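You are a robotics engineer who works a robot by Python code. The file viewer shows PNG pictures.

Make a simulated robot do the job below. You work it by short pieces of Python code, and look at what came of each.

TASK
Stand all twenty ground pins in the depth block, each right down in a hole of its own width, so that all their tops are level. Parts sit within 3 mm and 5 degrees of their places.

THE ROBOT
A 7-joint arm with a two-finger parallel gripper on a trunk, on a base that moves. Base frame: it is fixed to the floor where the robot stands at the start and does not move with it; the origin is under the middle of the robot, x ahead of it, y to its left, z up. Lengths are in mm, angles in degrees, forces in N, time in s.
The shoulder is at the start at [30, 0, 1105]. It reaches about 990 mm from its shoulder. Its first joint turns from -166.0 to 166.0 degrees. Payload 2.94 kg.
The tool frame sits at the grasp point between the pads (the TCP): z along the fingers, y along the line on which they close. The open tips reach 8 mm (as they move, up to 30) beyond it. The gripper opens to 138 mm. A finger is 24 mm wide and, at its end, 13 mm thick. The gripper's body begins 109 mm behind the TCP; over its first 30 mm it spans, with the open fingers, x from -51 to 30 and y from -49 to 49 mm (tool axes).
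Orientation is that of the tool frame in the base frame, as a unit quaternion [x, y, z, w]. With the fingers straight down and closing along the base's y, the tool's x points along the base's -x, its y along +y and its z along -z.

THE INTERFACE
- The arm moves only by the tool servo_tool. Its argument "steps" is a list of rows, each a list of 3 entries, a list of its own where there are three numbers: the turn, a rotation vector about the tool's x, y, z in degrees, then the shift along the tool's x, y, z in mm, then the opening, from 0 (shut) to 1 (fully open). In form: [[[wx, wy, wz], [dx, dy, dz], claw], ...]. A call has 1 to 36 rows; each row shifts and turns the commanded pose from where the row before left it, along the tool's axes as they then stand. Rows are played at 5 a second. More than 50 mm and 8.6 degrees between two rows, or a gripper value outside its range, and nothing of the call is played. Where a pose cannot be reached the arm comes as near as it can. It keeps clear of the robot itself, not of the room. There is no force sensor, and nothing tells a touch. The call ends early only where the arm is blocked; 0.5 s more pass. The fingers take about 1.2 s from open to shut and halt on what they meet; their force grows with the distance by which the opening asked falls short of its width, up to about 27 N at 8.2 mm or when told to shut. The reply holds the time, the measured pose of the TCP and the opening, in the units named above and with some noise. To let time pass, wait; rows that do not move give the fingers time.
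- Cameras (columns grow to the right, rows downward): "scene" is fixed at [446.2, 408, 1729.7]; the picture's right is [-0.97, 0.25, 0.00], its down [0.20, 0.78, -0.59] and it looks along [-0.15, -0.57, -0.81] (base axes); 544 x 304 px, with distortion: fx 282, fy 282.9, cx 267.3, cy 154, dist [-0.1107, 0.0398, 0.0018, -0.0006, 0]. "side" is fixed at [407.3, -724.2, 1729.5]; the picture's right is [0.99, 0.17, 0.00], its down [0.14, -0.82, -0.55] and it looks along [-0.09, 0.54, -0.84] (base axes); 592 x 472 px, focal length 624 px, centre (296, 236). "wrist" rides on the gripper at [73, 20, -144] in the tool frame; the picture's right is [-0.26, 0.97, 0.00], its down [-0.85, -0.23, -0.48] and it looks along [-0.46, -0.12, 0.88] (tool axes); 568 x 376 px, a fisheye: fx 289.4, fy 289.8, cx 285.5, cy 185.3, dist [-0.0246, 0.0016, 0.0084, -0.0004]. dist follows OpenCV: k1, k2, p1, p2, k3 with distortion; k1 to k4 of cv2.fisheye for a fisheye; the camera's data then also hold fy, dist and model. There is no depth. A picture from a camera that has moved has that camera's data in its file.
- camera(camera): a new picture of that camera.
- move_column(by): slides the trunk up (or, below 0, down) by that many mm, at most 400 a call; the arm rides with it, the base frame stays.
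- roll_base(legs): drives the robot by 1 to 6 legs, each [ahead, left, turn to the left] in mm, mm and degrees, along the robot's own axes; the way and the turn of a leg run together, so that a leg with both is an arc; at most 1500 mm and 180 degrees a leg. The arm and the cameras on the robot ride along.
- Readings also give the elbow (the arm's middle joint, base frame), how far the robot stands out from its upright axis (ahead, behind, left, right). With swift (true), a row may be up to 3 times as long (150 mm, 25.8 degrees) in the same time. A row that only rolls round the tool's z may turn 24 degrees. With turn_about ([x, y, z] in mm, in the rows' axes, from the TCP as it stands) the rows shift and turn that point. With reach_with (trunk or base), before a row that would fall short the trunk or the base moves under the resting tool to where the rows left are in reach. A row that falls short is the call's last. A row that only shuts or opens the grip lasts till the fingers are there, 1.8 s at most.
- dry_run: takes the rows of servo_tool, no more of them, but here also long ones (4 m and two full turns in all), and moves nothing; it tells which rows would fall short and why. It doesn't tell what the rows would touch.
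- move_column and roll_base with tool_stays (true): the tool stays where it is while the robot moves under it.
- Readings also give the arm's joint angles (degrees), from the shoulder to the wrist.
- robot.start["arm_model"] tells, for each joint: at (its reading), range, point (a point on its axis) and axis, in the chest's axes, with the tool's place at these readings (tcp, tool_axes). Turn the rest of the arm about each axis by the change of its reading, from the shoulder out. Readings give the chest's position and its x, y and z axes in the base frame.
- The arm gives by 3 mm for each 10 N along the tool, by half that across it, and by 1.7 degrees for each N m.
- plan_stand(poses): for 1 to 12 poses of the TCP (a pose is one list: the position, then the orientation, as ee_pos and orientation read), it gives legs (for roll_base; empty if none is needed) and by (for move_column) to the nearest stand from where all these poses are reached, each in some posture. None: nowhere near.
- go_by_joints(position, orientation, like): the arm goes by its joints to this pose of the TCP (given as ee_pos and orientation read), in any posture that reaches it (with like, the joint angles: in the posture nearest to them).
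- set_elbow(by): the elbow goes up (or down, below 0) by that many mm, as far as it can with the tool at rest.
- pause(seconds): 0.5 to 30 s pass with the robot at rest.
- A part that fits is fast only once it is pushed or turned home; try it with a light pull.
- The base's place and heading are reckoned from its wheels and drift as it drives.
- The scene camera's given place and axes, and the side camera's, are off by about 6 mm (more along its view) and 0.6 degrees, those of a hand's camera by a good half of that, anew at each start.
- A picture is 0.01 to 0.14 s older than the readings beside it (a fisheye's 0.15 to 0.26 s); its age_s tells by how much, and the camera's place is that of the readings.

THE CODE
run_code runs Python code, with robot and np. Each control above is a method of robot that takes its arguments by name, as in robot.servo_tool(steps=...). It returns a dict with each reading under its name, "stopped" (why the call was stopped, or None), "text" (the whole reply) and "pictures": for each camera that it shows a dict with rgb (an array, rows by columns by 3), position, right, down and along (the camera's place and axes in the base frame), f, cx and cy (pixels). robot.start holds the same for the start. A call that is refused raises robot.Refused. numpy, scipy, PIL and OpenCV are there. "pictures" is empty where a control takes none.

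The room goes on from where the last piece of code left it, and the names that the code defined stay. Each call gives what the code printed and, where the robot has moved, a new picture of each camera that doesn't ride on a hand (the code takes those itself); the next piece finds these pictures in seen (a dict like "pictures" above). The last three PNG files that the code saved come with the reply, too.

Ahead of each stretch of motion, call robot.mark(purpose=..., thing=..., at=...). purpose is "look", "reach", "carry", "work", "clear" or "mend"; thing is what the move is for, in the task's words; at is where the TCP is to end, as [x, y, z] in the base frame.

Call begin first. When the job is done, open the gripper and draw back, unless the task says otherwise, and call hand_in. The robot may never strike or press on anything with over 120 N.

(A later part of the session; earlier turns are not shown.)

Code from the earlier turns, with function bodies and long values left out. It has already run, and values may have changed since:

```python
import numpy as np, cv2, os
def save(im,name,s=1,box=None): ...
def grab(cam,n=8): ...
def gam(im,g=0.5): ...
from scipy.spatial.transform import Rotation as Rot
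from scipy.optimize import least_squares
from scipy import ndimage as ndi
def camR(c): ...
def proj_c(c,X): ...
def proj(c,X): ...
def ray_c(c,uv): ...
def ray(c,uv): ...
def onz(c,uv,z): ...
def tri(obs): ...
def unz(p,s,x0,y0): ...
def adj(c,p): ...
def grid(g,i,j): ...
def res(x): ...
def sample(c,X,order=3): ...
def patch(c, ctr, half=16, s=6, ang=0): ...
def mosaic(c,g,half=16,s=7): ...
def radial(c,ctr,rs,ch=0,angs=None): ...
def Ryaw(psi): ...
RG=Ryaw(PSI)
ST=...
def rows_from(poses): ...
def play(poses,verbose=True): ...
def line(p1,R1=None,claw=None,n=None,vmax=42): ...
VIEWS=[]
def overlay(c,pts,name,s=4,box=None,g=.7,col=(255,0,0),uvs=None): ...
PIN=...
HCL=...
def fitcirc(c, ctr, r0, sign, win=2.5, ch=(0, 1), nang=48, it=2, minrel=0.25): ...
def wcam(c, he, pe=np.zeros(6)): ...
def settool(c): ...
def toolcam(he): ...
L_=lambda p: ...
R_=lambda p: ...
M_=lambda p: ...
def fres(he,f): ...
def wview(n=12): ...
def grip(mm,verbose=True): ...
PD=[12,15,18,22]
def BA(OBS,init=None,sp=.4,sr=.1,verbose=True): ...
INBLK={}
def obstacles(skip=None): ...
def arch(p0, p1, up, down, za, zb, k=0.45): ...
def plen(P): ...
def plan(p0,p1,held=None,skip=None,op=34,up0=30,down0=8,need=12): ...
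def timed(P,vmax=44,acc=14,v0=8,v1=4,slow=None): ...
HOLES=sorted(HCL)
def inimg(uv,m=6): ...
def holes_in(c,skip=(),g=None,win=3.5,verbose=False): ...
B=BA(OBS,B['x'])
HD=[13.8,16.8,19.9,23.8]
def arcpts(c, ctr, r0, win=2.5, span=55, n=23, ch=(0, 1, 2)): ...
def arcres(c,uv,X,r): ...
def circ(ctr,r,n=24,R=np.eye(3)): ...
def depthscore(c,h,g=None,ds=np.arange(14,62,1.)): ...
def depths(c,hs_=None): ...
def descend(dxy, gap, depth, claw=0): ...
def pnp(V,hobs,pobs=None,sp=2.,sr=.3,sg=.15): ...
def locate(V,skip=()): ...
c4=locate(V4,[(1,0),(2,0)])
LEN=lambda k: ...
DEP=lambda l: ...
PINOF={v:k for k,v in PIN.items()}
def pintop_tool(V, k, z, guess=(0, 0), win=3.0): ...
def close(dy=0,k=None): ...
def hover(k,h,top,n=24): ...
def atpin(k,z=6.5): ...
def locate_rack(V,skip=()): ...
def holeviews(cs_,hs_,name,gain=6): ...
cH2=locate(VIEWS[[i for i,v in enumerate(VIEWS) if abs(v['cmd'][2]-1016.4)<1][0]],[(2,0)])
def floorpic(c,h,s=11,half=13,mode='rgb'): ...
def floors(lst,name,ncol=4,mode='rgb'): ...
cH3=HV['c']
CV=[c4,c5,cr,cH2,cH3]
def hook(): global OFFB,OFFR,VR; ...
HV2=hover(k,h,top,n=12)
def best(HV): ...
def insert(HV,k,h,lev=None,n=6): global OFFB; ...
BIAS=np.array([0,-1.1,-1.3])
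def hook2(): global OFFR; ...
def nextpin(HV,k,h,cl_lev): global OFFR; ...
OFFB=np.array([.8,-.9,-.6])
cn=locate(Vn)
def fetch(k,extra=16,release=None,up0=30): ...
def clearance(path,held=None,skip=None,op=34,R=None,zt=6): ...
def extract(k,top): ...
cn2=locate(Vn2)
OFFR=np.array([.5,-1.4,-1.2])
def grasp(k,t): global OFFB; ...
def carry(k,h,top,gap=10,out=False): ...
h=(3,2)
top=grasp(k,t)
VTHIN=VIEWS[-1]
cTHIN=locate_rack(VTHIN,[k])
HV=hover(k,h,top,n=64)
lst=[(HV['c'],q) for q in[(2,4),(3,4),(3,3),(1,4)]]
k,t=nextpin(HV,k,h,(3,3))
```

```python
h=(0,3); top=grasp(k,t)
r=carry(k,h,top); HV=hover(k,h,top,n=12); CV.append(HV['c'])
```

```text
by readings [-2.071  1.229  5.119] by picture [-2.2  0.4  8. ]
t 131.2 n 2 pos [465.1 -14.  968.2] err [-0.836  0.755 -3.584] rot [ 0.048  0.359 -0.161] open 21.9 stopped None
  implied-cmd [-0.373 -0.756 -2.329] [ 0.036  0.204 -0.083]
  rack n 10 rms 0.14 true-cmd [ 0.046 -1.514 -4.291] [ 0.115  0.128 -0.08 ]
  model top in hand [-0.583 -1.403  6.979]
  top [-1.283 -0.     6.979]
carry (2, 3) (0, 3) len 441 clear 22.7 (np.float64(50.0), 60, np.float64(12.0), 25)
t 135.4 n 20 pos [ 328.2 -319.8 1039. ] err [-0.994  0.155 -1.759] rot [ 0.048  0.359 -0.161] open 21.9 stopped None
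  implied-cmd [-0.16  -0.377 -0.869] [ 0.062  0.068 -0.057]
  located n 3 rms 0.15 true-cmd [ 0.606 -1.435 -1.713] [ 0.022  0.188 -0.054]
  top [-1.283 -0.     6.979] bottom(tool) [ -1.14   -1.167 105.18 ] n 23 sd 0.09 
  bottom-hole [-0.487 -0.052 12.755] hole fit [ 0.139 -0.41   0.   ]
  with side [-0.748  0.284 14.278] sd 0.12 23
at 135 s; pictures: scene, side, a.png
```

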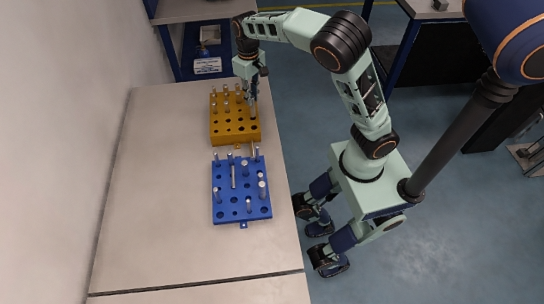

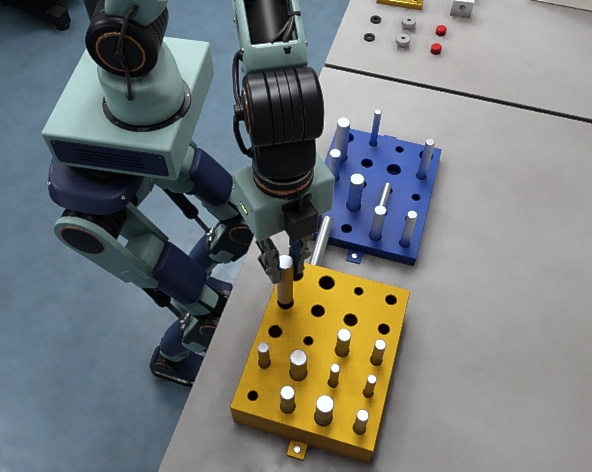

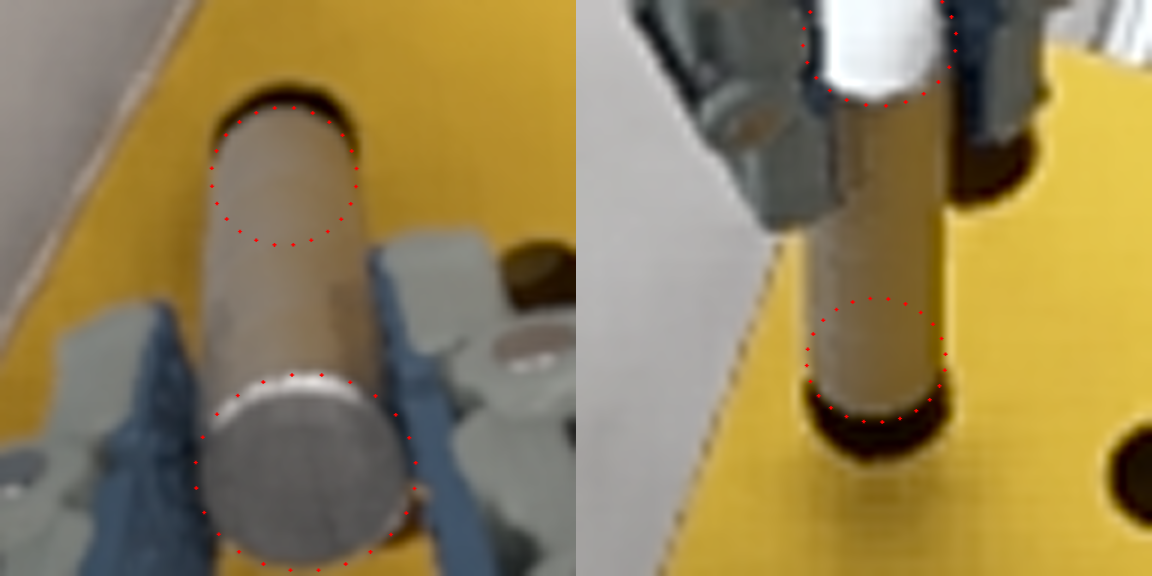

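```python
def holearc(c,h,span=60,n=25):
    # centre of a hole from the part of its rim that faces the camera (fixed radius)
    H=grid(B['G'],*h); X=H.copy(); r0=HD[HCL[h]]/2
    for it in range(2):
        d=c['position'][:2]-X[:2]; angs=np.arctan2(d[1],d[0])+np.radians(np.linspace(-span,span,n)); rs=np.arange(r0-2,r0+2.5,.05)
        P_=np.stack([X[0]+np.outer(np.cos(angs),rs),X[1]+np.outer(np.sin(angs),rs),np.full((n,len(rs)),X[2])],-1)
        g=ndi.gaussian_filter1d(sample(c,P_)[...,0],3,axis=1,order=1,mode='nearest'); kk=g.argmax(1); ok=(kk>1)&(kk<len(rs)-2)
        E=P_[np.arange(n),kk][ok,:2]
        s=least_squares(lambda q:np.hypot(*(E-q).T)-r0,X[:2],loss='soft_l1',f_scale=.15); X[:2]=s.x
    return X-H,np.std(s.fun)
for c,hh in((c4,(1,0)),(cH2,(2,0)),(cH3,(3,0)),(HV2['c'],(1,1)),(cn,(0,2)),(cn2,(1,2)),(HV['c'],h)): print(hh,holearc(c,hh))
def locate(V,skip=()):
    c=wcam(V,B['he'],np.r_[BIAS,0,0,0]); out={}
    for h in HOLES:
        if h in skip or h in INBLK: continue
        X=grid(B['G'],*h)
        if not inimg(proj(c,X)[0],12): continue
        f=fitcirc(c,X,HD[HCL[h]]/2,1,win=4.5,it=3,ch=(0,))
        if f and f['frac']>.7 and abs(2*f['r']-HD[HCL[h]])<1.3: out[h]=f['uv']
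    def fit(hobs):
        if not hobs: c=wcam(V,B['he'],np.r_[BIAS,0,0,0]); c['n']=0; c['rms']=0; return c
        Xs=np.array([grid(B['G'],*h) for h in hobs]); uv=np.array(list(hobs.values()))
        s=least_squares(lambda pe:np.r_[((proj(wcam(V,B['he'],pe),Xs)-uv)/.15).ravel(),(pe[:3]-BIAS)/[.7,.7,1.2],(pe[3:]-[0,-.07,-.05])/.1],np.r_[BIAS,0,0,0],loss='soft_l1')
        c=wcam(V,B['he'],s.x); c['rms']=np.sqrt(np.mean(s.fun[:-6]**2))*.15; c['n']=len(Xs); return c
    c=fit(out); o2=holes_in(c,skip,win=2)
    if len(o2)>=min(3,len(out)) and o2: c=fit(o2); out=o2
    c['h']=out
    print('  located n',c['n'],'rms',round(c['rms'],2),'true-cmd',c['tp']-V['cmd'],np.degrees(Rot.from_matrix(c['tR']@V['cmdR'].T).as_rotvec()))
    return c
NREL=8
k,t=nextpin(HV,k,h,(2,1))
```

```text
(1, 0) (array([ 0.13 , -0.126,  0.   ]), np.float64(0.20122992415903188))
(2, 0) (array([-0.069, -0.042,  0.   ]), np.float64(0.15822912156585706))
(3, 0) (array([-0.035, -0.164,  0.   ]), np.float64(0.07734147238183457))
(1, 1) (array([-0.   , -0.286,  0.   ]), np.float64(0.14389066250264299))
(0, 2) (array([ 0.318, -0.149,  0.   ]), np.float64(0.18962587440769302))
(1, 2) (array([ 0.212, -0.111,  0.   ]), np.float64(0.11622355860515873))
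(0, 3) (array([ 0.459, -0.178,  0.   ]), np.float64(0.2138949672720901))
  shift [ 0.71  -0.321]
t 137.5 n 9 pos [ 329.8 -321.   979.7] err [-0.103 -0.724 -1.406] rot [ 0.151  0.309 -0.161] open 21.9 stopped None
  implied-cmd [ 1.387 -2.216  0.108] [ 0.131  0.053 -0.124]
  located n 5 rms 0.09 true-cmd [ 0.499 -2.447  0.947] [ 0.12  -0.029 -0.035]
  top in hand [-1.283 -0.1    6.979] was [-1.283 -0.     6.979] top over hole [ 1.395 -0.871 53.961]
  implied-cmd [ 1.549 -2.347  0.235] [ 0.118  0.03  -0.121]
  located n 5 rms 0.23 true-cmd [ 0.637 -2.771 -1.962] [ 0.126 -0.051 -0.155]
  released (0, 3) top [ 0.031  0.014 52.12 ]
fetch (0, 2) len 401 clear 18.6 (np.float64(40.0), 30, np.float64(60.0), 25)
t 141.4 n 14 pos [363.3 -52.1 952.2] err [-0.507 -1.208 -2.414] rot [ 0.151  0.309 -0.161] open 35.1 stopped None
  implied-cmd [-0.745 -1.079 -2.207] [ 0.083  0.183 -0.044]
  pin in open hand [-0.6 -0.7  8. ]
at 141 s; pictures: scene, side, a.png
```

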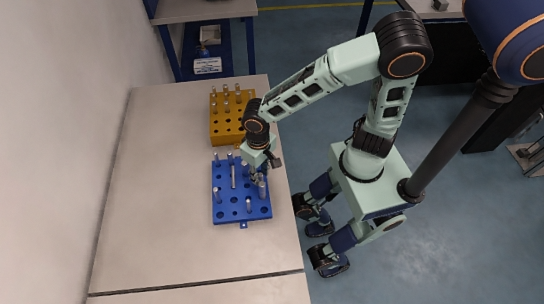

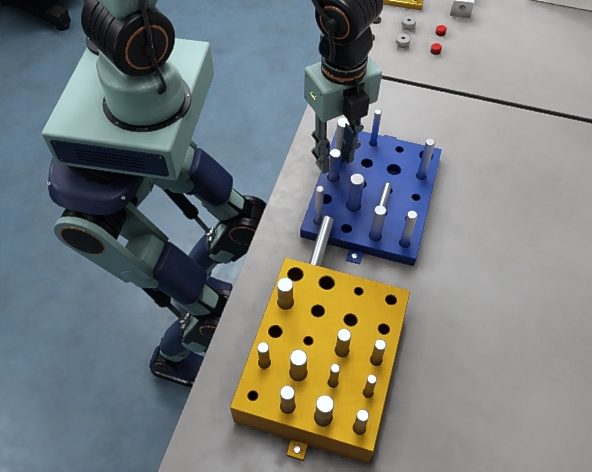

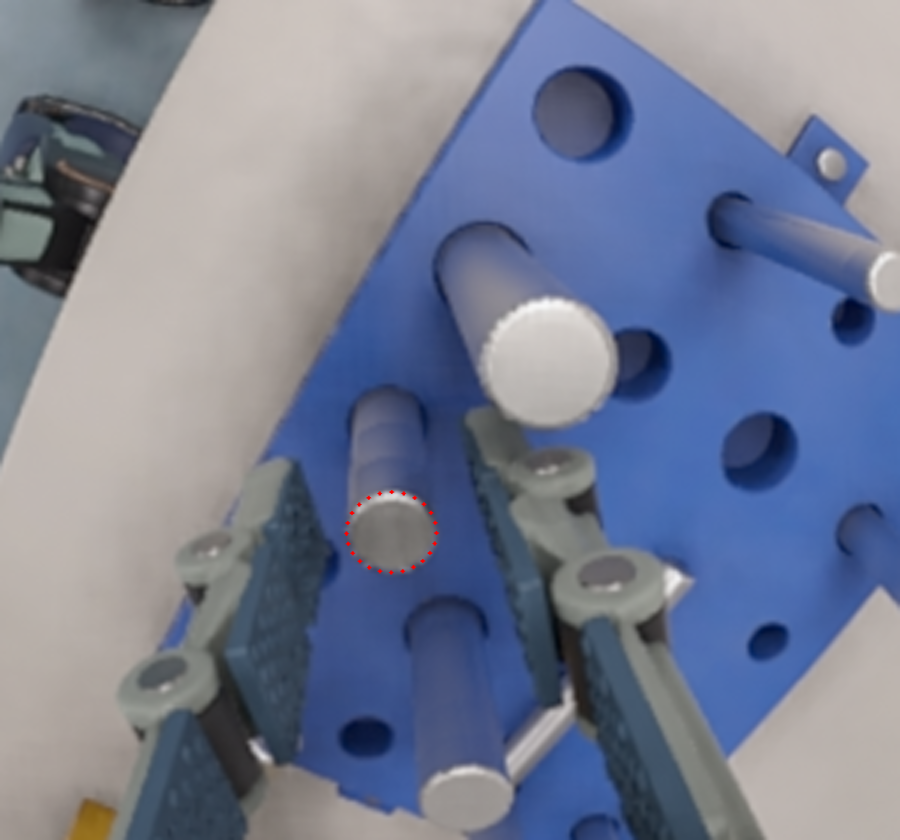

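```python
def best(HV):
    X,X2=HV['X'],HV['X2']; e=(HV['c']['position']-X)[:2]; e/=np.linalg.norm(e); Xa=X+np.r_[e*.35,0]
    a,sd=holearc(HV['c'],HV['h']); print('  hole arc',a,round(sd,2))
    if sd<.3: Xa=Xa-(a-[.12,-.15,0])*(.5 if HV['c']['n']>=4 else .8)
    return np.r_[(Xa[:2]+X2[:2])/2,X[2]] if np.linalg.norm((X2-Xa)[:2])<.5 else Xa
def go(hh,n=12):
    global h,top,HV
    h=hh; top=grasp(k,t); carry(k,h,top); HV=hover(k,h,top,n=n); HV['h']=h; CV.append(HV['c']); print('  best',best(HV)-HV['H'])
go((1,3))
```

```text
by readings [-0.397  0.895  6.483] by picture [-0.6 -0.7  8. ]
t 142.1 n 1 pos [363.4 -51.9 952.1] err [-0.407 -1.008 -2.514] rot [ 0.151  0.309 -0.161] open 18.0 stopped None
  implied-cmd [-0.75  -1.015 -2.319] [ 0.107  0.148 -0.037]
  rack n 8 rms 0.27 true-cmd [ 0.259 -1.91  -3.446] [ 0.139 -0.114  0.032]
  model top in hand [ 0.001 -0.084  6.544]
  top [-0.199 -0.3    6.544]
carry (0, 2) (1, 3) len 411 clear 24.1 (np.float64(70.0), 60, np.float64(12.0), 40)
t 146.2 n 20 pos [ 375.8 -325.8 1022.4] err [-1.644  1.18  -1.574] rot [ 0.151  0.309 -0.161] open 18.0 stopped None
  implied-cmd [-0.075  0.74  -0.424] [ 0.02   0.051 -0.064]
  located n 5 rms 0.12 true-cmd [-0.387 -0.879 -1.299] [-0.    -0.012 -0.148]
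  top [-0.199 -0.     6.544] bottom(tool) [-0.527 -0.697 88.744] n 23 sd 0.18 
  bottom-hole [-0.577  0.323 12.819] hole fit [ 0.083 -0.535  0.   ]
  with side [-0.51   0.657 13.812] sd 0.23 23
  hole arc [-0.243 -0.07   0.   ] 0.15
  best [-0.526  0.629 12.819]
at 146 s; pictures: scene, side, a.png
```

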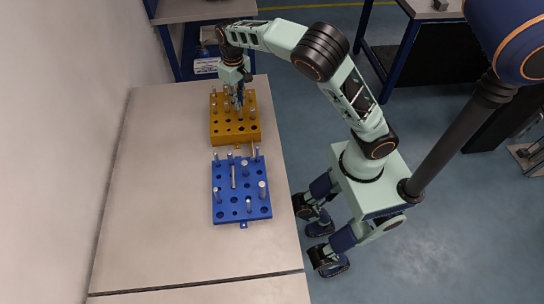

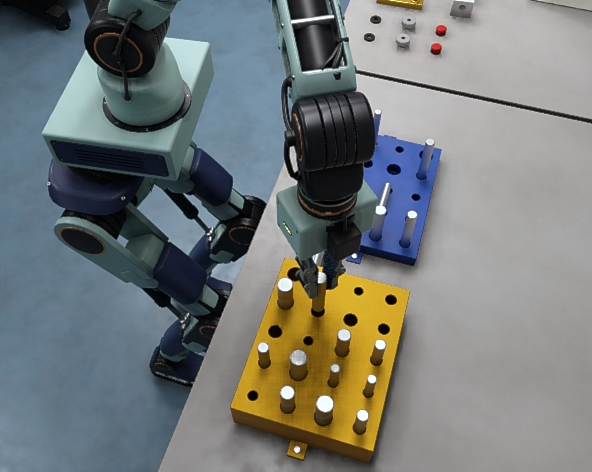

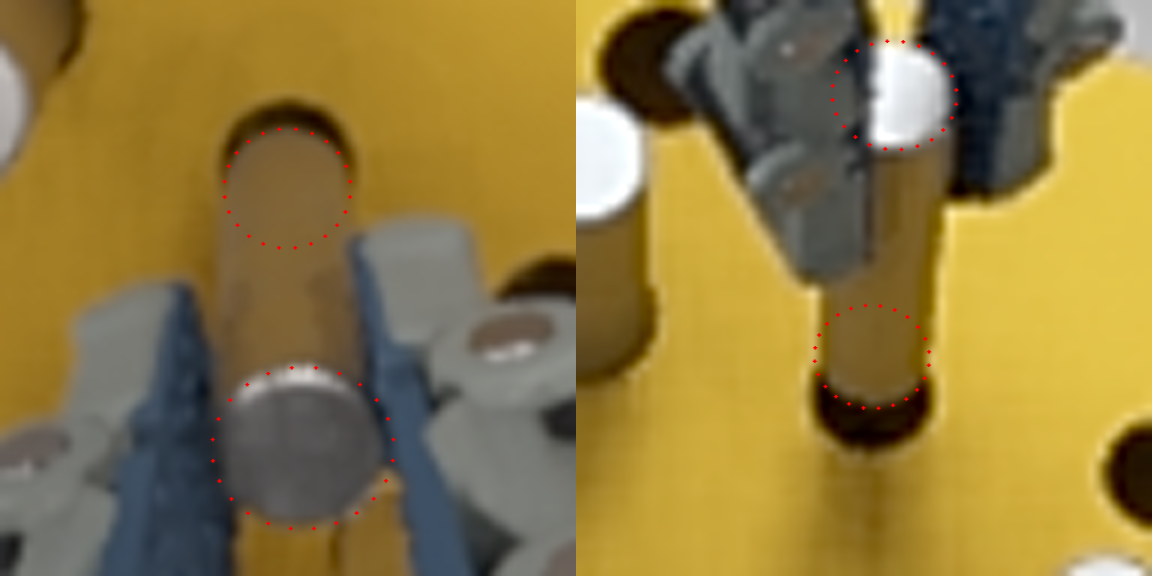

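```python
zt=B['GR'][2]+6
overlay(cTHIN,np.vstack([circ(grid(B['GR'],2,0),10.5),circ(grid(B['GR'],2,0)+[0,0,6],9)]),'b.png',8,(180,25,300,175))
k,t=nextpin(HV,k,h,(2,2))
```

```text
hole arc [-0.243 -0.07   0.   ] 0.15
  shift [ 0.526 -0.629]
t 147.8 n 7 pos [ 376.7 -327.5  980.4] err [-1.27   0.109  0.146] rot [ 0.101  0.206 -0.161] open 18.0 stopped None
  implied-cmd [-1.194 -0.855  0.217] [-0.014  0.092 -0.138]
  located n 5 rms 0.24 true-cmd [ 0.346 -1.248  3.914] [-0.039  0.071 -0.161]
  top in hand [-0.299 -0.8    6.544] was [-0.199 -0.     6.544] top over hole [ 0.434 -0.561 56.514]
at 148 s; pictures: scene, side, b.png, c.png
```

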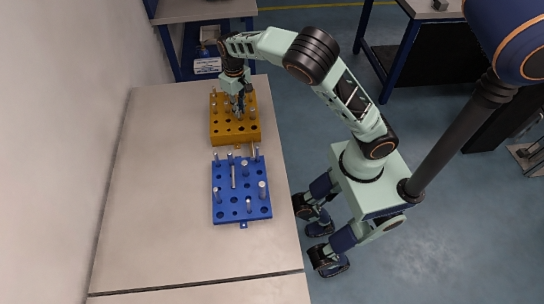

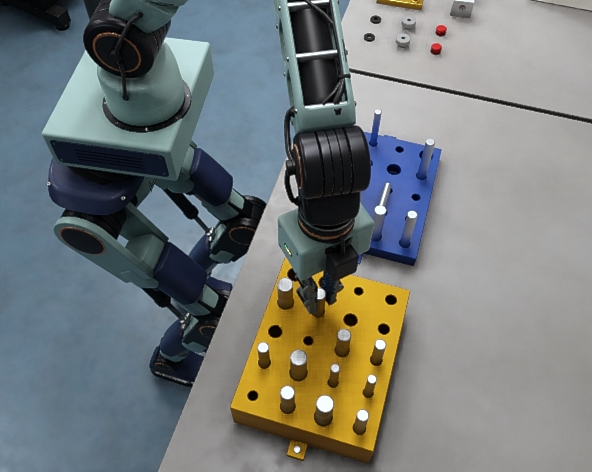

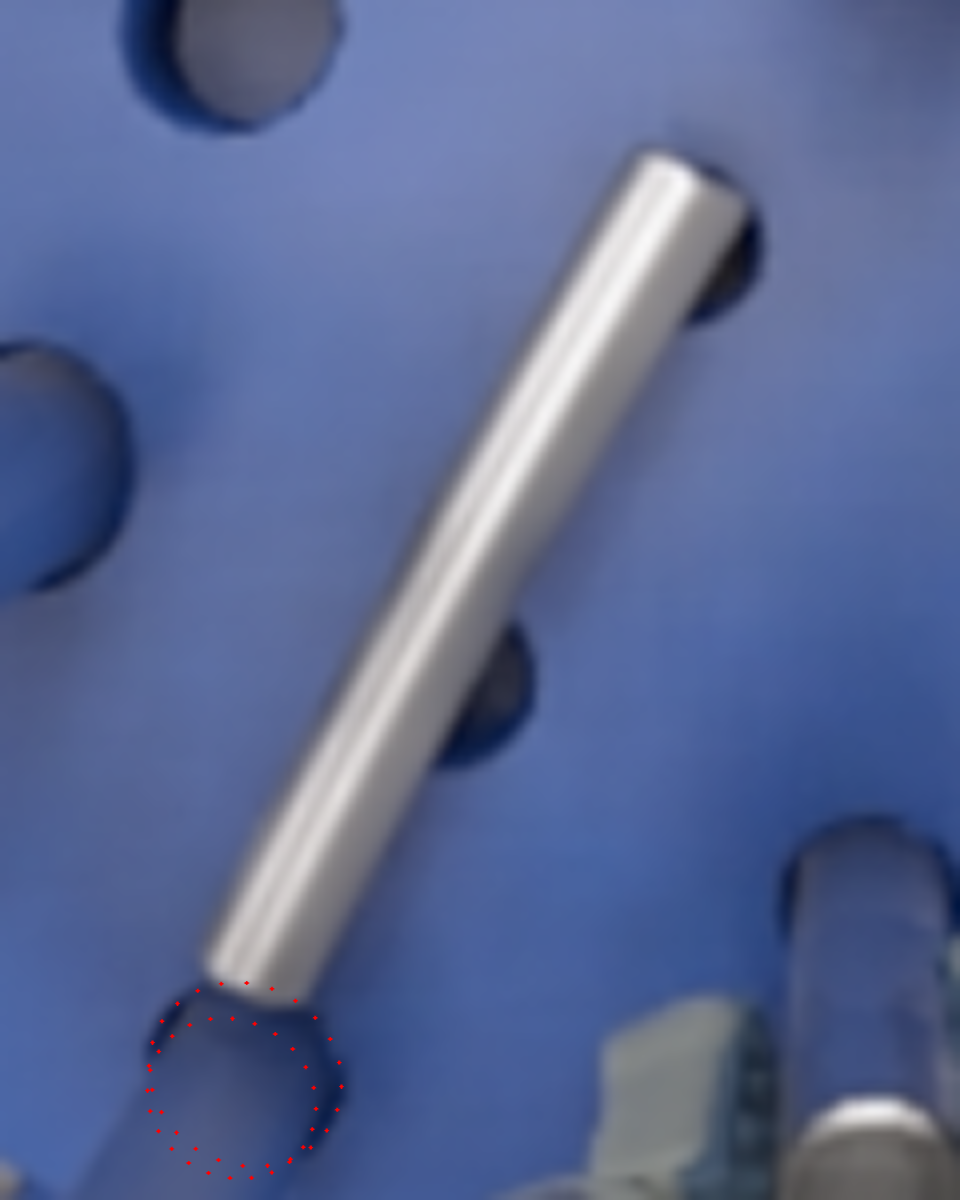

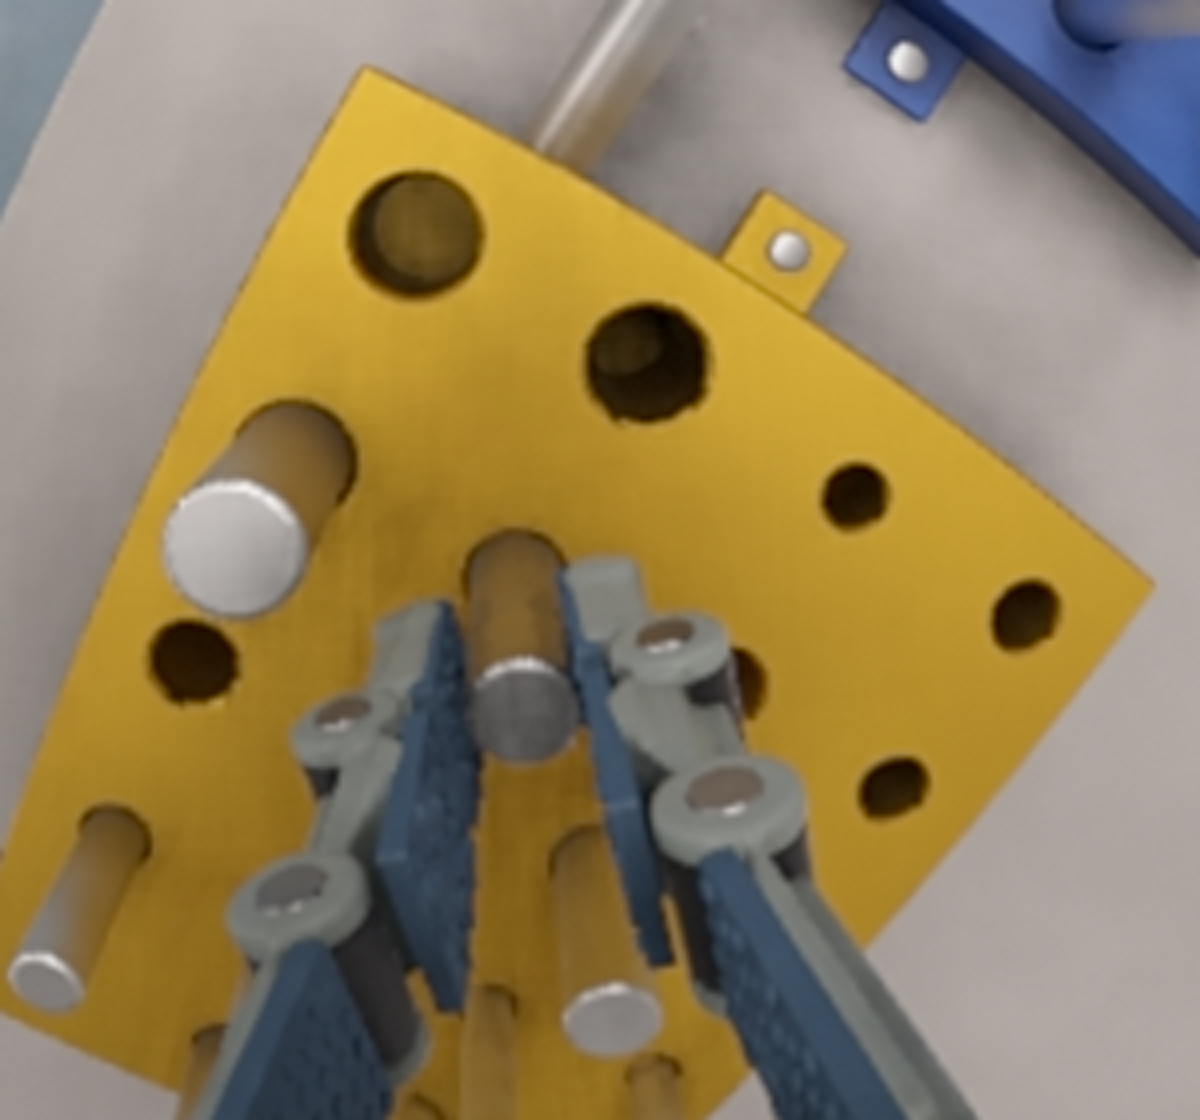

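```python
V=VIEWS[-1]; print((V['ee']+BIAS)[2]-HV['t'][2]-HV['H'][2])
def insert(HV,k,h,lev=None,n=6):
    global OFFB
    lev=PIN[k][1] if lev is None else lev
    X=best(HV); d=(HV['H']-X)[:2]; c=HV['c']; print('  shift',d)
    assert np.abs(d).max()<3.5
    OFFB=(OFFB+c['tp']-HV['V']['cmd'])/2
    ztop=(c['tp']+c['tR']@HV['t']-HV['H'])[2]; gap=ztop-LEN(k); total=ztop-51.3-8*(PIN[k][1]-lev)
    robot.mark(purpose='carry',thing='ground pin',at=[float(a) for a in HV['H']+[0,0,57]])
    r=play(descend(d,gap,total-gap))
    V=wview(n); t,tc=pintop_tool(V,k,HV['t'][2],HV['t'][:2],win=1)
    zt=(V['ee']+BIAS)[2]-HV['t'][2]-HV['H'][2]; print('  top in hand',t,'was',HV['t'],'top over block by readings',round(zt,1))
    ok=(not r['stopped']) and abs(t[0]-HV['t'][0])<1.0 and 48.5<zt<55
    if ok: INBLK[h]=k
    else: save(gam(V['avg'],.7),'c.png',4,(160,0,460,280))
    return ok
INBLK[h]=k; OFFR=(OFFR+OFFB+[0,0,.5])/2
rel=PD[PIN[k][0]]+13; k=PINOF[(2,2)]; fetch(k,release=rel); t=atpin(k,z=8)
```

```text
51.51558359163403
Traceback (most recent call last):
  File "code62", line 19, in <module>
    rel=PD[PIN[k][0]]+13; k=PINOF[(2,2)]; fetch(k,release=rel); t=atpin(k,z=8)
           ~~~^^^
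KeyError: None
at 148 s; pictures: none, as the robot has not moved
```

```python
k=PINOF[(2,1)]; INBLK[h]=k; print(INBLK)
def nextpin(HV,k,h,cl_lev):
    global OFFR
    assert insert(HV,k,h),'not down'
    OFFR=(OFFR+OFFB+[0,0,.5])/2
    rel=PD[PIN[k][0]]+13; k2=PINOF[cl_lev]; fetch(k2,release=rel); return k2,atpin(k2,z=8)
rel=PD[PIN[k][0]]+13; k=PINOF[(2,2)]; fetch(k,release=rel); t=atpin(k,z=8)
```

```text
{(1, 0): (0, 1), (2, 0): (3, 4), (3, 0): (2, 1), (0, 1): (1, 0), (1, 1): (0, 4), (2, 1): (3, 2), (3, 1): (2, 4), (2, 2): (1, 2), (3, 2): (3, 1), (0, 3): (2, 3), (1, 3): (0, 2)}
  implied-cmd [ 1.217  0.194 -2.413] [ 0.033  0.038 -0.075]
  located n 3 rms 0.27 true-cmd [ 1.501 -1.214 -3.181] [ 0.032 -0.021 -0.134]
  released (1, 3) top [ 0.435  0.195 51.418]
fetch (2, 0) len 293 clear 18.9 (np.float64(40.0), 30, np.float64(40.0), 25)
t 151.3 n 12 pos [ 445.4 -157.9  960. ] err [-1.744  0.269 -2.433] rot [ 0.151  0.309 -0.161] open 31.2 stopped None
  implied-cmd [-0.771 -0.382 -2.513] [ 0.092  0.136 -0.05 ]
  pin in open hand [-0.5 -1.6  8. ]
at 151 s; pictures: scene, side, a.png
```

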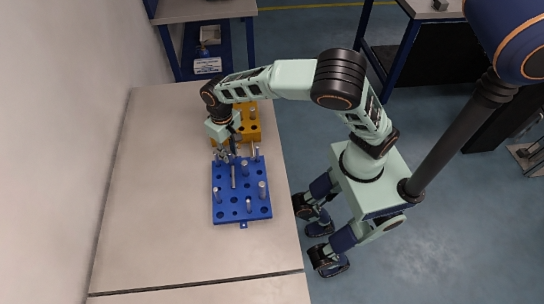

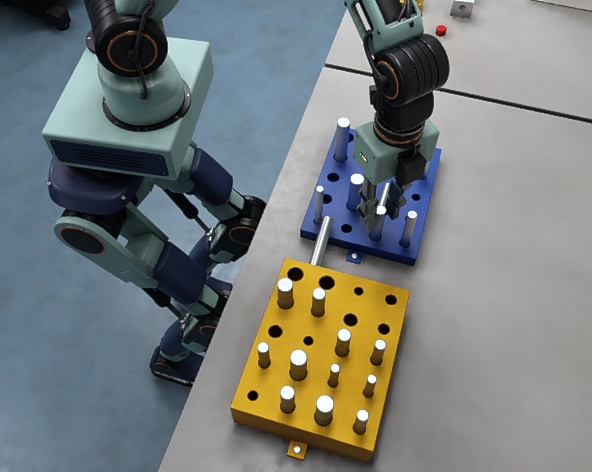

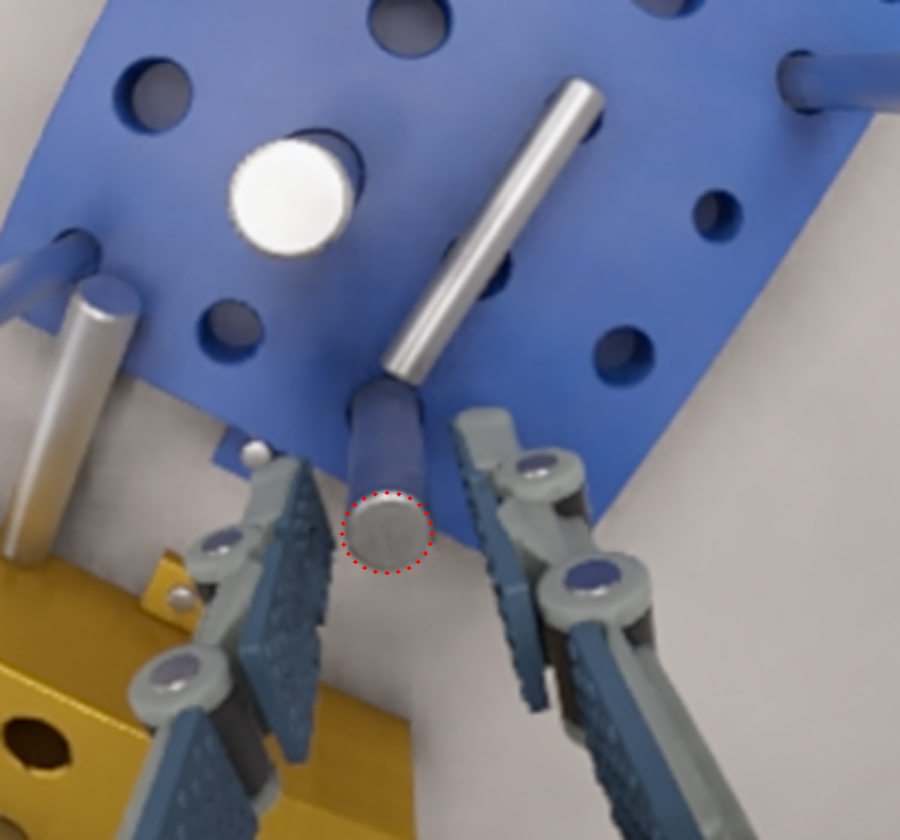

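```python
t=t+[0,-1.6,0]
go((2,3),n=48); VB=VIEWS[-2]
lst=[(HV['c'],q) for q in[(2,4),(1,4),(3,4),(3,3)]]
floors(lst,'b.png'); floors(lst,'c.png',mode=(0,.3,1))
```

```text
by readings [-0.648  0.386  6.086] by picture [-0.5 -3.2  8. ]
t 152.0 n 1 pos [ 446.4 -157.8  960.7] err [-0.744  0.369 -1.733] rot [ 0.151  0.309 -0.161] open 18.0 stopped None
  implied-cmd [ 0.058  0.256 -1.361] [-0.004  0.065 -0.091]
  rack n 6 rms 0.14 true-cmd [ 0.956 -0.439 -2.545] [ 0.005  0.116 -0.132]
  model top in hand [-0.427 -1.606  7.357]
  top [-1.227 -0.     7.357]
carry (2, 0) (2, 3) len 262 clear 29.1 (np.float64(40.0), 30, np.float64(12.0), 25)
t 155.3 n 16 pos [ 422.8 -334.5 1030.2] err [-1.589 -1.331 -1.945] rot [ 0.151  0.309 -0.161] open 18.0 stopped None
  implied-cmd [ 0.496 -1.735 -0.878] [ 0.078  0.075 -0.084]
  located n 5 rms 0.12 true-cmd [ 0.23  -1.519 -1.925] [ 0.129  0.01  -0.124]
  top [-1.127  0.1    7.357] bottom(tool) [-1.397 -1.65  97.554] n 23 sd 0.11 
  bottom-hole [-0.978 -1.444 11.55 ] hole fit [-0.041 -0.547  0.   ]
  with side [-1.292 -1.101 13.03 ] sd 0.15 23
  hole arc [-0.102 -0.129  0.   ] 0.14
  best [-1.152 -1.118 11.55 ]
at 155 s; pictures: scene, side, a.png, b.png, c.png
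```

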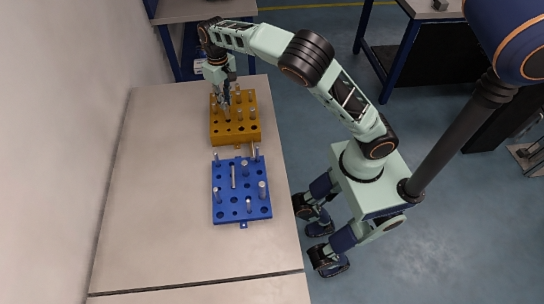

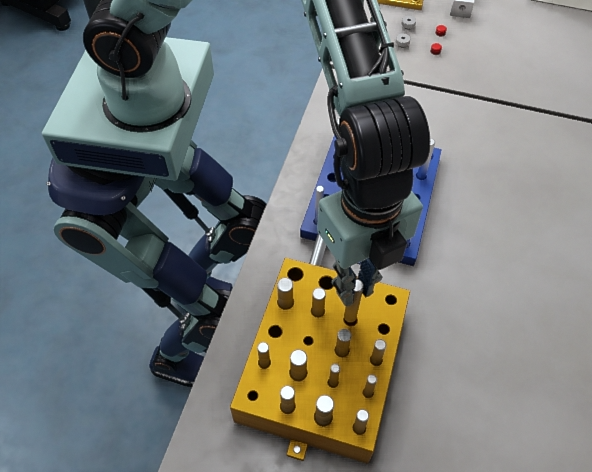

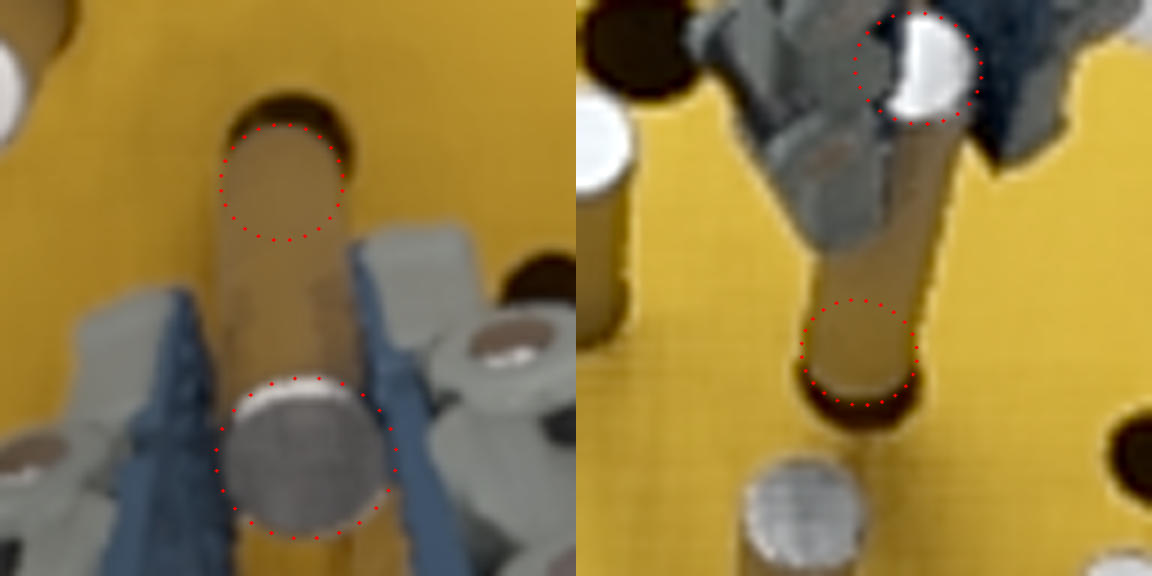

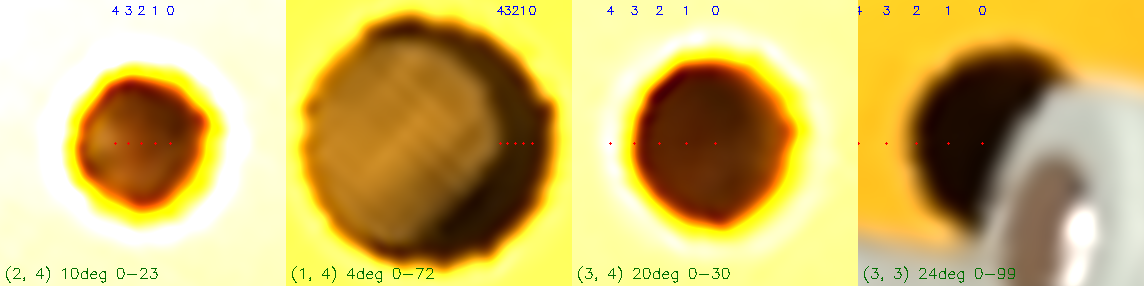

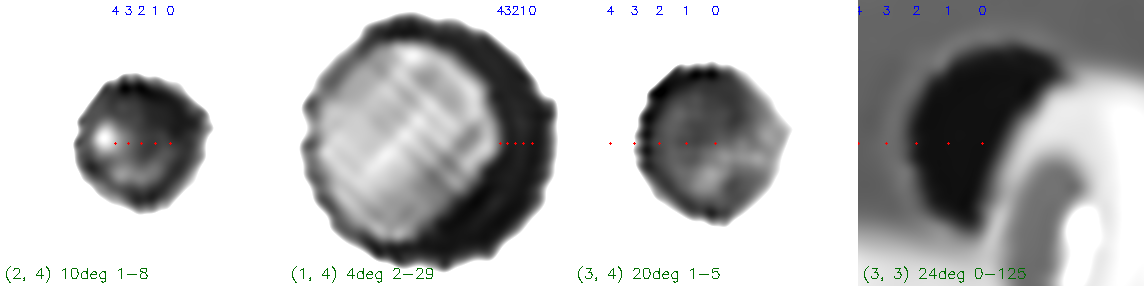

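```python
k,t=nextpin(HV,k,h,(1,3))
```

```text
hole arc [-0.102 -0.129  0.   ] 0.14
  shift [1.152 1.118]
t 157.1 n 8 pos [ 424.  -332.4  979.9] err [-1.54  -0.35  -1.795] rot [ 0.103 -0.05  -0.161] open 18.0 stopped None
  implied-cmd [-0.707 -1.114 -0.401] [ 0.039 -0.083 -0.206]
  top in hand [-1.127 -0.5    7.357] was [-1.127  0.1    7.357] top over block by readings 51.5
  implied-cmd [-0.908  0.091 -2.48 ] [-0.17  -0.016 -0.149]
  located n 6 rms 0.23 true-cmd [-0.246 -1.606 -3.454] [-0.119 -0.127 -0.123]
  released (2, 3) top [-0.16  -0.073 52.379]
fetch (3, 0) len 282 clear 12.1 (np.float64(40.0), 30, np.float64(30.0), 25)
t 160.4 n 11 pos [ 492.6 -165.8  968.7] err [-1.969 -1.181 -1.623] rot [ 0.     0.    -0.111] open 31.6 stopped None
  implied-cmd [-1.131 -1.051 -0.241] [-0.17   0.052 -0.169]
  pin in open hand [-0.7  0.4  8. ]
at 160 s; pictures: scene, side, a.png
```

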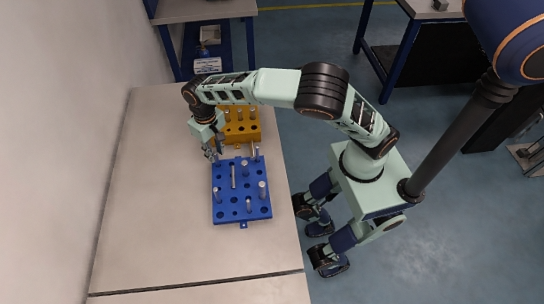

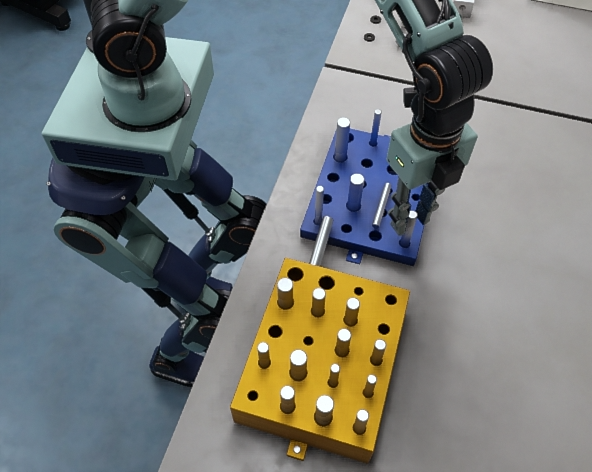

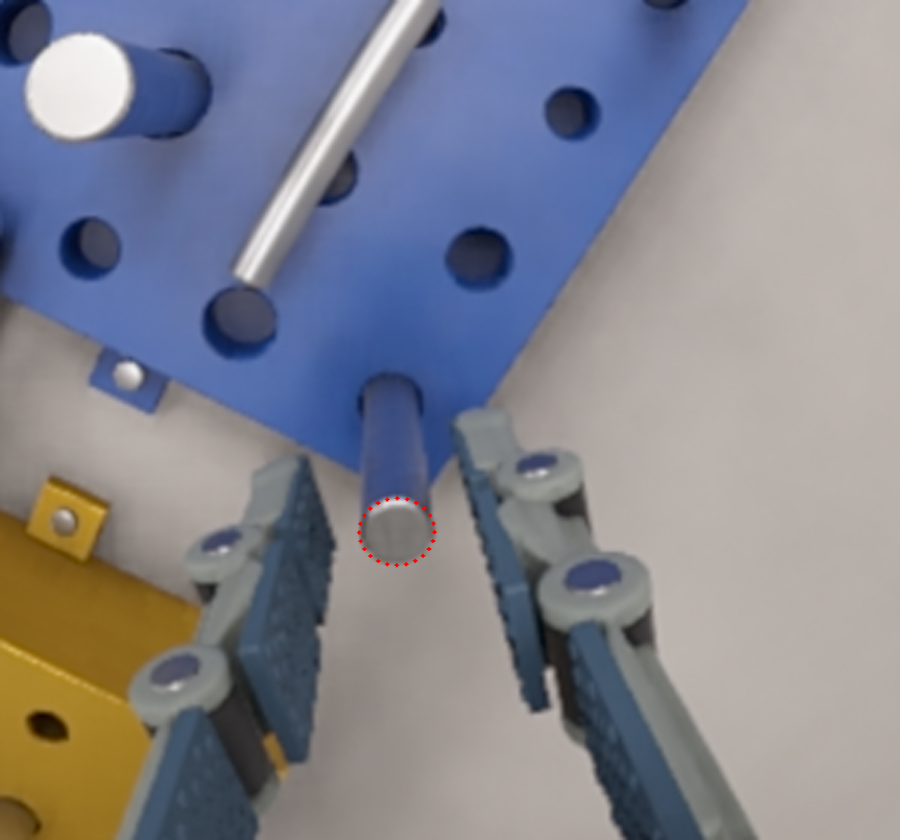

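```python
def grasp(k,t):
    global OFFB
    V=VIEWS[-1]; m=RG.T@(B['T'][k]-(V['ee']+BIAS)); print('  by readings',m,'by picture',t)
    dy=.85*t[1]+.15*m[1]+.4; dz=max(0,6.6-m[2])
    if abs(dy)>.8 or dz>1.2:
        p=ST['p']+RG@[0,dy,-dz]; play([(p,RG,(PD[PIN[k][0]]+9.5)/138),(p,RG,0)])
    else: grip(0)
    op=ST['last']['opening']
    assert abs(op-PD[PIN[k][0]])<1.2,('width',op)
    V=wview(10); c=locate_rack(V,[k]); 
    if c['n']<3: c['tp']=V['ee']+BIAS
    z=(c['tR'].T@(B['T'][k]-c['tp'])); print('  model top in hand',z)
    OFFB=(OFFB+c['tp']-V['cmd']+[0,0,-.5])/2
    top,tc=pintop_tool(V,k,z[2],(z[0],-.5),win=1); print('  top',top); return top
go((3,3),n=48)
lst=[(HV['c'],q) for q in[(2,4),(1,4),(3,4),(0,4)]]
floors(lst,'b.png'); floors(lst,'c.png',mode=(0,.3,1))
```

```text
by readings [-0.248  1.216  8.309] by picture [-0.7  0.4  8. ]
t 161.4 n 2 pos [ 494.9 -164.6  967.9] err [-0.397 -0.546 -2.423] rot [ 0.     0.    -0.111] open 15.1 stopped None
  implied-cmd [ 1.215 -1.249 -1.891] [-0.199  0.022 -0.088]
  rack n 5 rms 0.12 true-cmd [ 0.355 -1.603 -2.37 ] [-0.137  0.053 -0.084]
  model top in hand [ 0.238 -1.2    7.483]
  top [-0.362  0.5    7.483]
carry (3, 0) (3, 3) len 262 clear 31.3 (np.float64(40.0), 30, np.float64(12.0), 25)
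t 164.7 n 16 pos [ 471.4 -341.6 1038.4] err [-1.338 -2.155 -1.78 ] rot [ 0.     0.    -0.111] open 15.1 stopped None
  implied-cmd [-0.163 -0.826 -0.939] [-0.12   0.011 -0.222]
  located n 5 rms 0.14 true-cmd [-0.012 -2.829 -0.75 ] [-0.102 -0.083 -0.195]
  top [-0.262 -0.     7.483] bottom(tool) [ -0.318  -0.82  105.683] n 23 sd 0.11 
  bottom-hole [-0.41  -1.965 12.635] hole fit [ 0.085 -0.402  0.   ]
  with side [-0.532 -1.784 13.378] sd 0.11 23
  hole arc [0.09 0.06 0.  ] 0.09
  best [-0.536 -1.768 12.635]
at 165 s; pictures: scene, side, a.png, b.png, c.png
```

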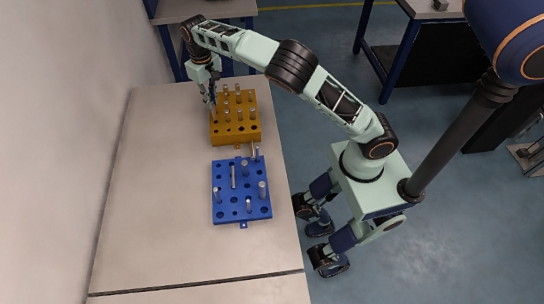

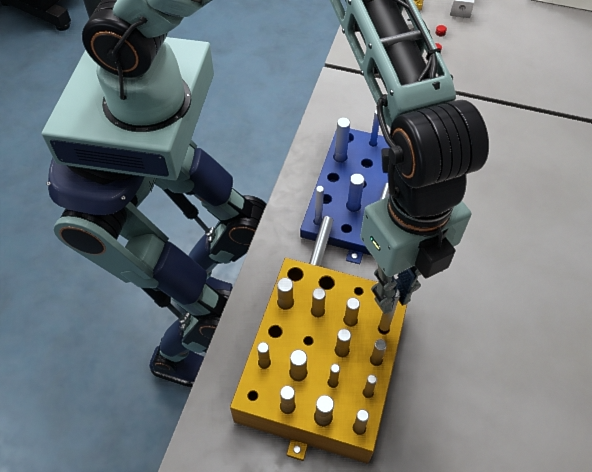

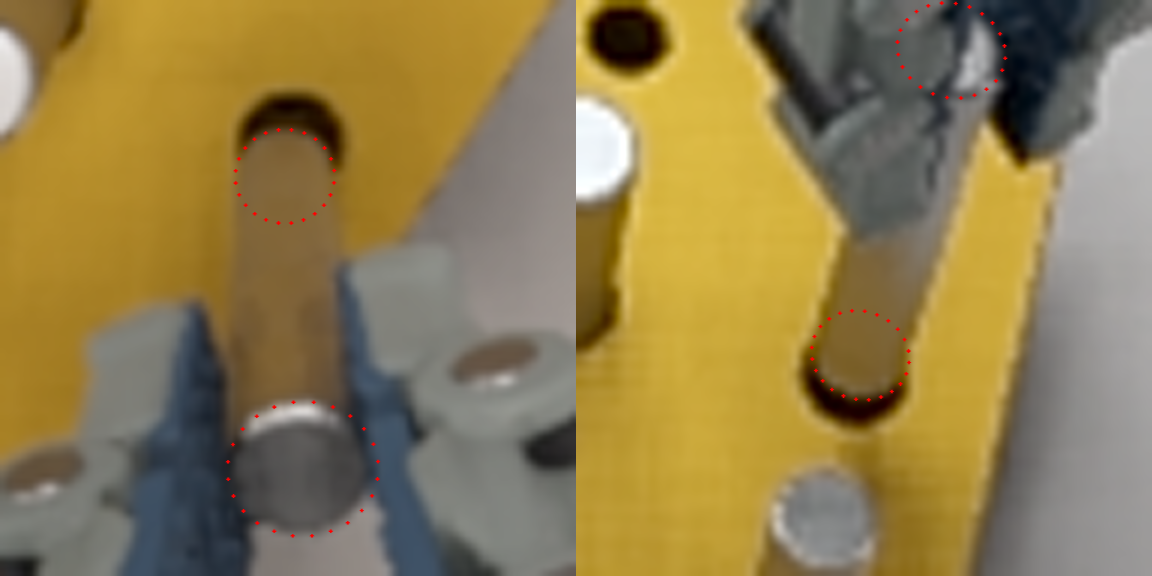

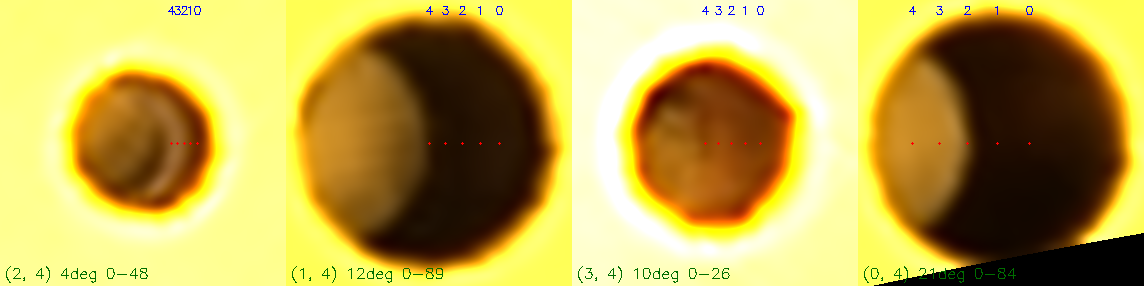

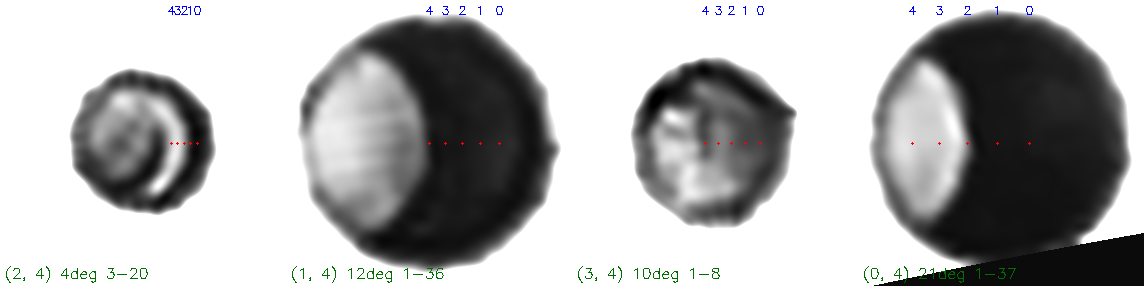

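```python
k,t=nextpin(HV,k,h,(0,3))
```

```text
hole arc [0.09 0.06 0.  ] 0.09
  shift [0.536 1.768]
t 166.7 n 9 pos [ 473.  -339.6  980.4] err [-0.274 -1.923 -0.244] rot [-0.256 -0.002 -0.264] open 15.1 stopped None
  implied-cmd [ 0.295 -1.684  0.136] [-0.396  0.213 -0.221]
  top in hand [-0.262 -0.     7.483] was [-0.262 -0.     7.483] top over block by readings 50.9
  implied-cmd [ 0.562 -0.73  -1.181] [ 0.166  0.072 -0.129]
  located n 5 rms 0.1 true-cmd [ 1.479 -1.26  -2.34 ] [ 0.125  0.03  -0.115]
  released (3, 3) top [-0.314 -0.133 51.923]
fetch (1, 4) len 489 clear 19.0 (np.float64(40.0), 30, np.float64(40.0), 25)
t 171.0 n 16 pos [423.5  38.2 967.2] err [-0.137  0.092 -2.833] rot [ 0.204  0.155 -0.264] open 28.1 stopped None
  implied-cmd [ 1.049 -0.702 -2.918] [ 0.133  0.047 -0.139]
  pin in open hand [-1.1 -0.8  8. ]
at 171 s; pictures: scene, side, a.png
```

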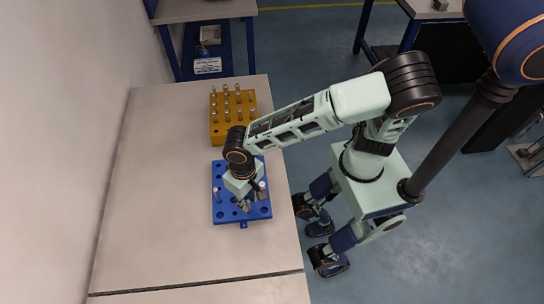

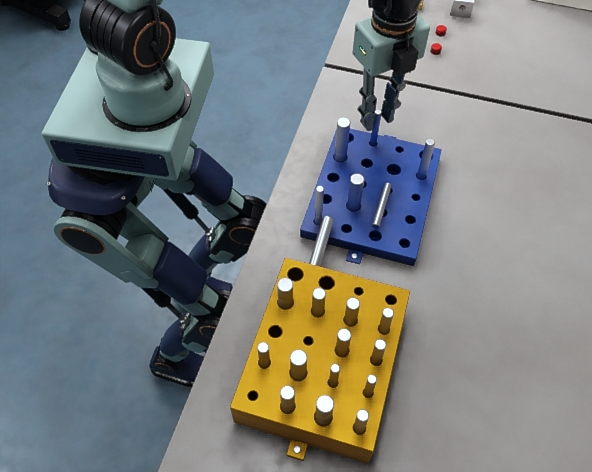

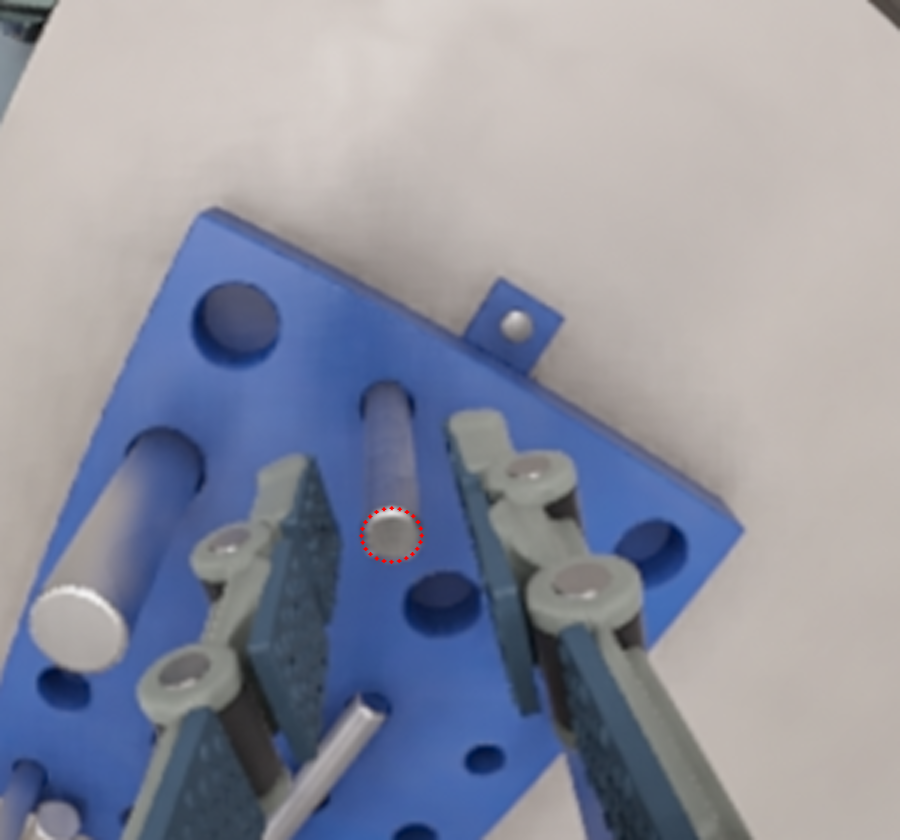

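```python
go((0,0),n=12)
```

```text
by readings [ 0.552 -1.004  5.291] by picture [-1.1 -0.8  8. ]
t 171.7 n 2 pos [422.6  37.  969.2] err [-0.697 -0.844 -2.142] rot [ 0.204  0.155 -0.264] open 12.1 stopped None
  implied-cmd [-0.692 -2.496 -1.748] [ 0.066  0.051 -0.117]
  rack n 5 rms 0.14 true-cmd [ 0.725 -2.386 -3.374] [ 0.069 -0.044 -0.082]
  model top in hand [0.812 0.029 7.445]
  top [ 0.212 -0.1    7.445]
carry (1, 4) (0, 0) len 642 clear 21.9 (np.float64(40.0), 60, np.float64(32.0), 40)
t 177.0 n 26 pos [ 311.3 -465.1 1037.5] err [-0.239 -1.268 -2.827] rot [ 0.357  0.208 -0.264] open 12.1 stopped None
  implied-cmd [-0.253 -1.037 -2.549] [ 0.254  0.029 -0.096]
  located n 3 rms 0.16 true-cmd [ 0.395 -1.662 -4.497] [ 0.259 -0.041 -0.208]
  top [ 0.112 -0.4    7.445] bottom(tool) [ -0.256  -0.721 105.642] n 23 sd 0.12 
  bottom-hole [0.217 0.374 9.076] hole fit [0.299 0.261 0.   ]
  with side [-0.13   0.604 10.329] sd 0.18 23
  hole arc [0.321 0.631 0.   ] 0.19
  best [-0.092  0.066  9.076]
at 177 s; pictures: scene, side, a.png
```

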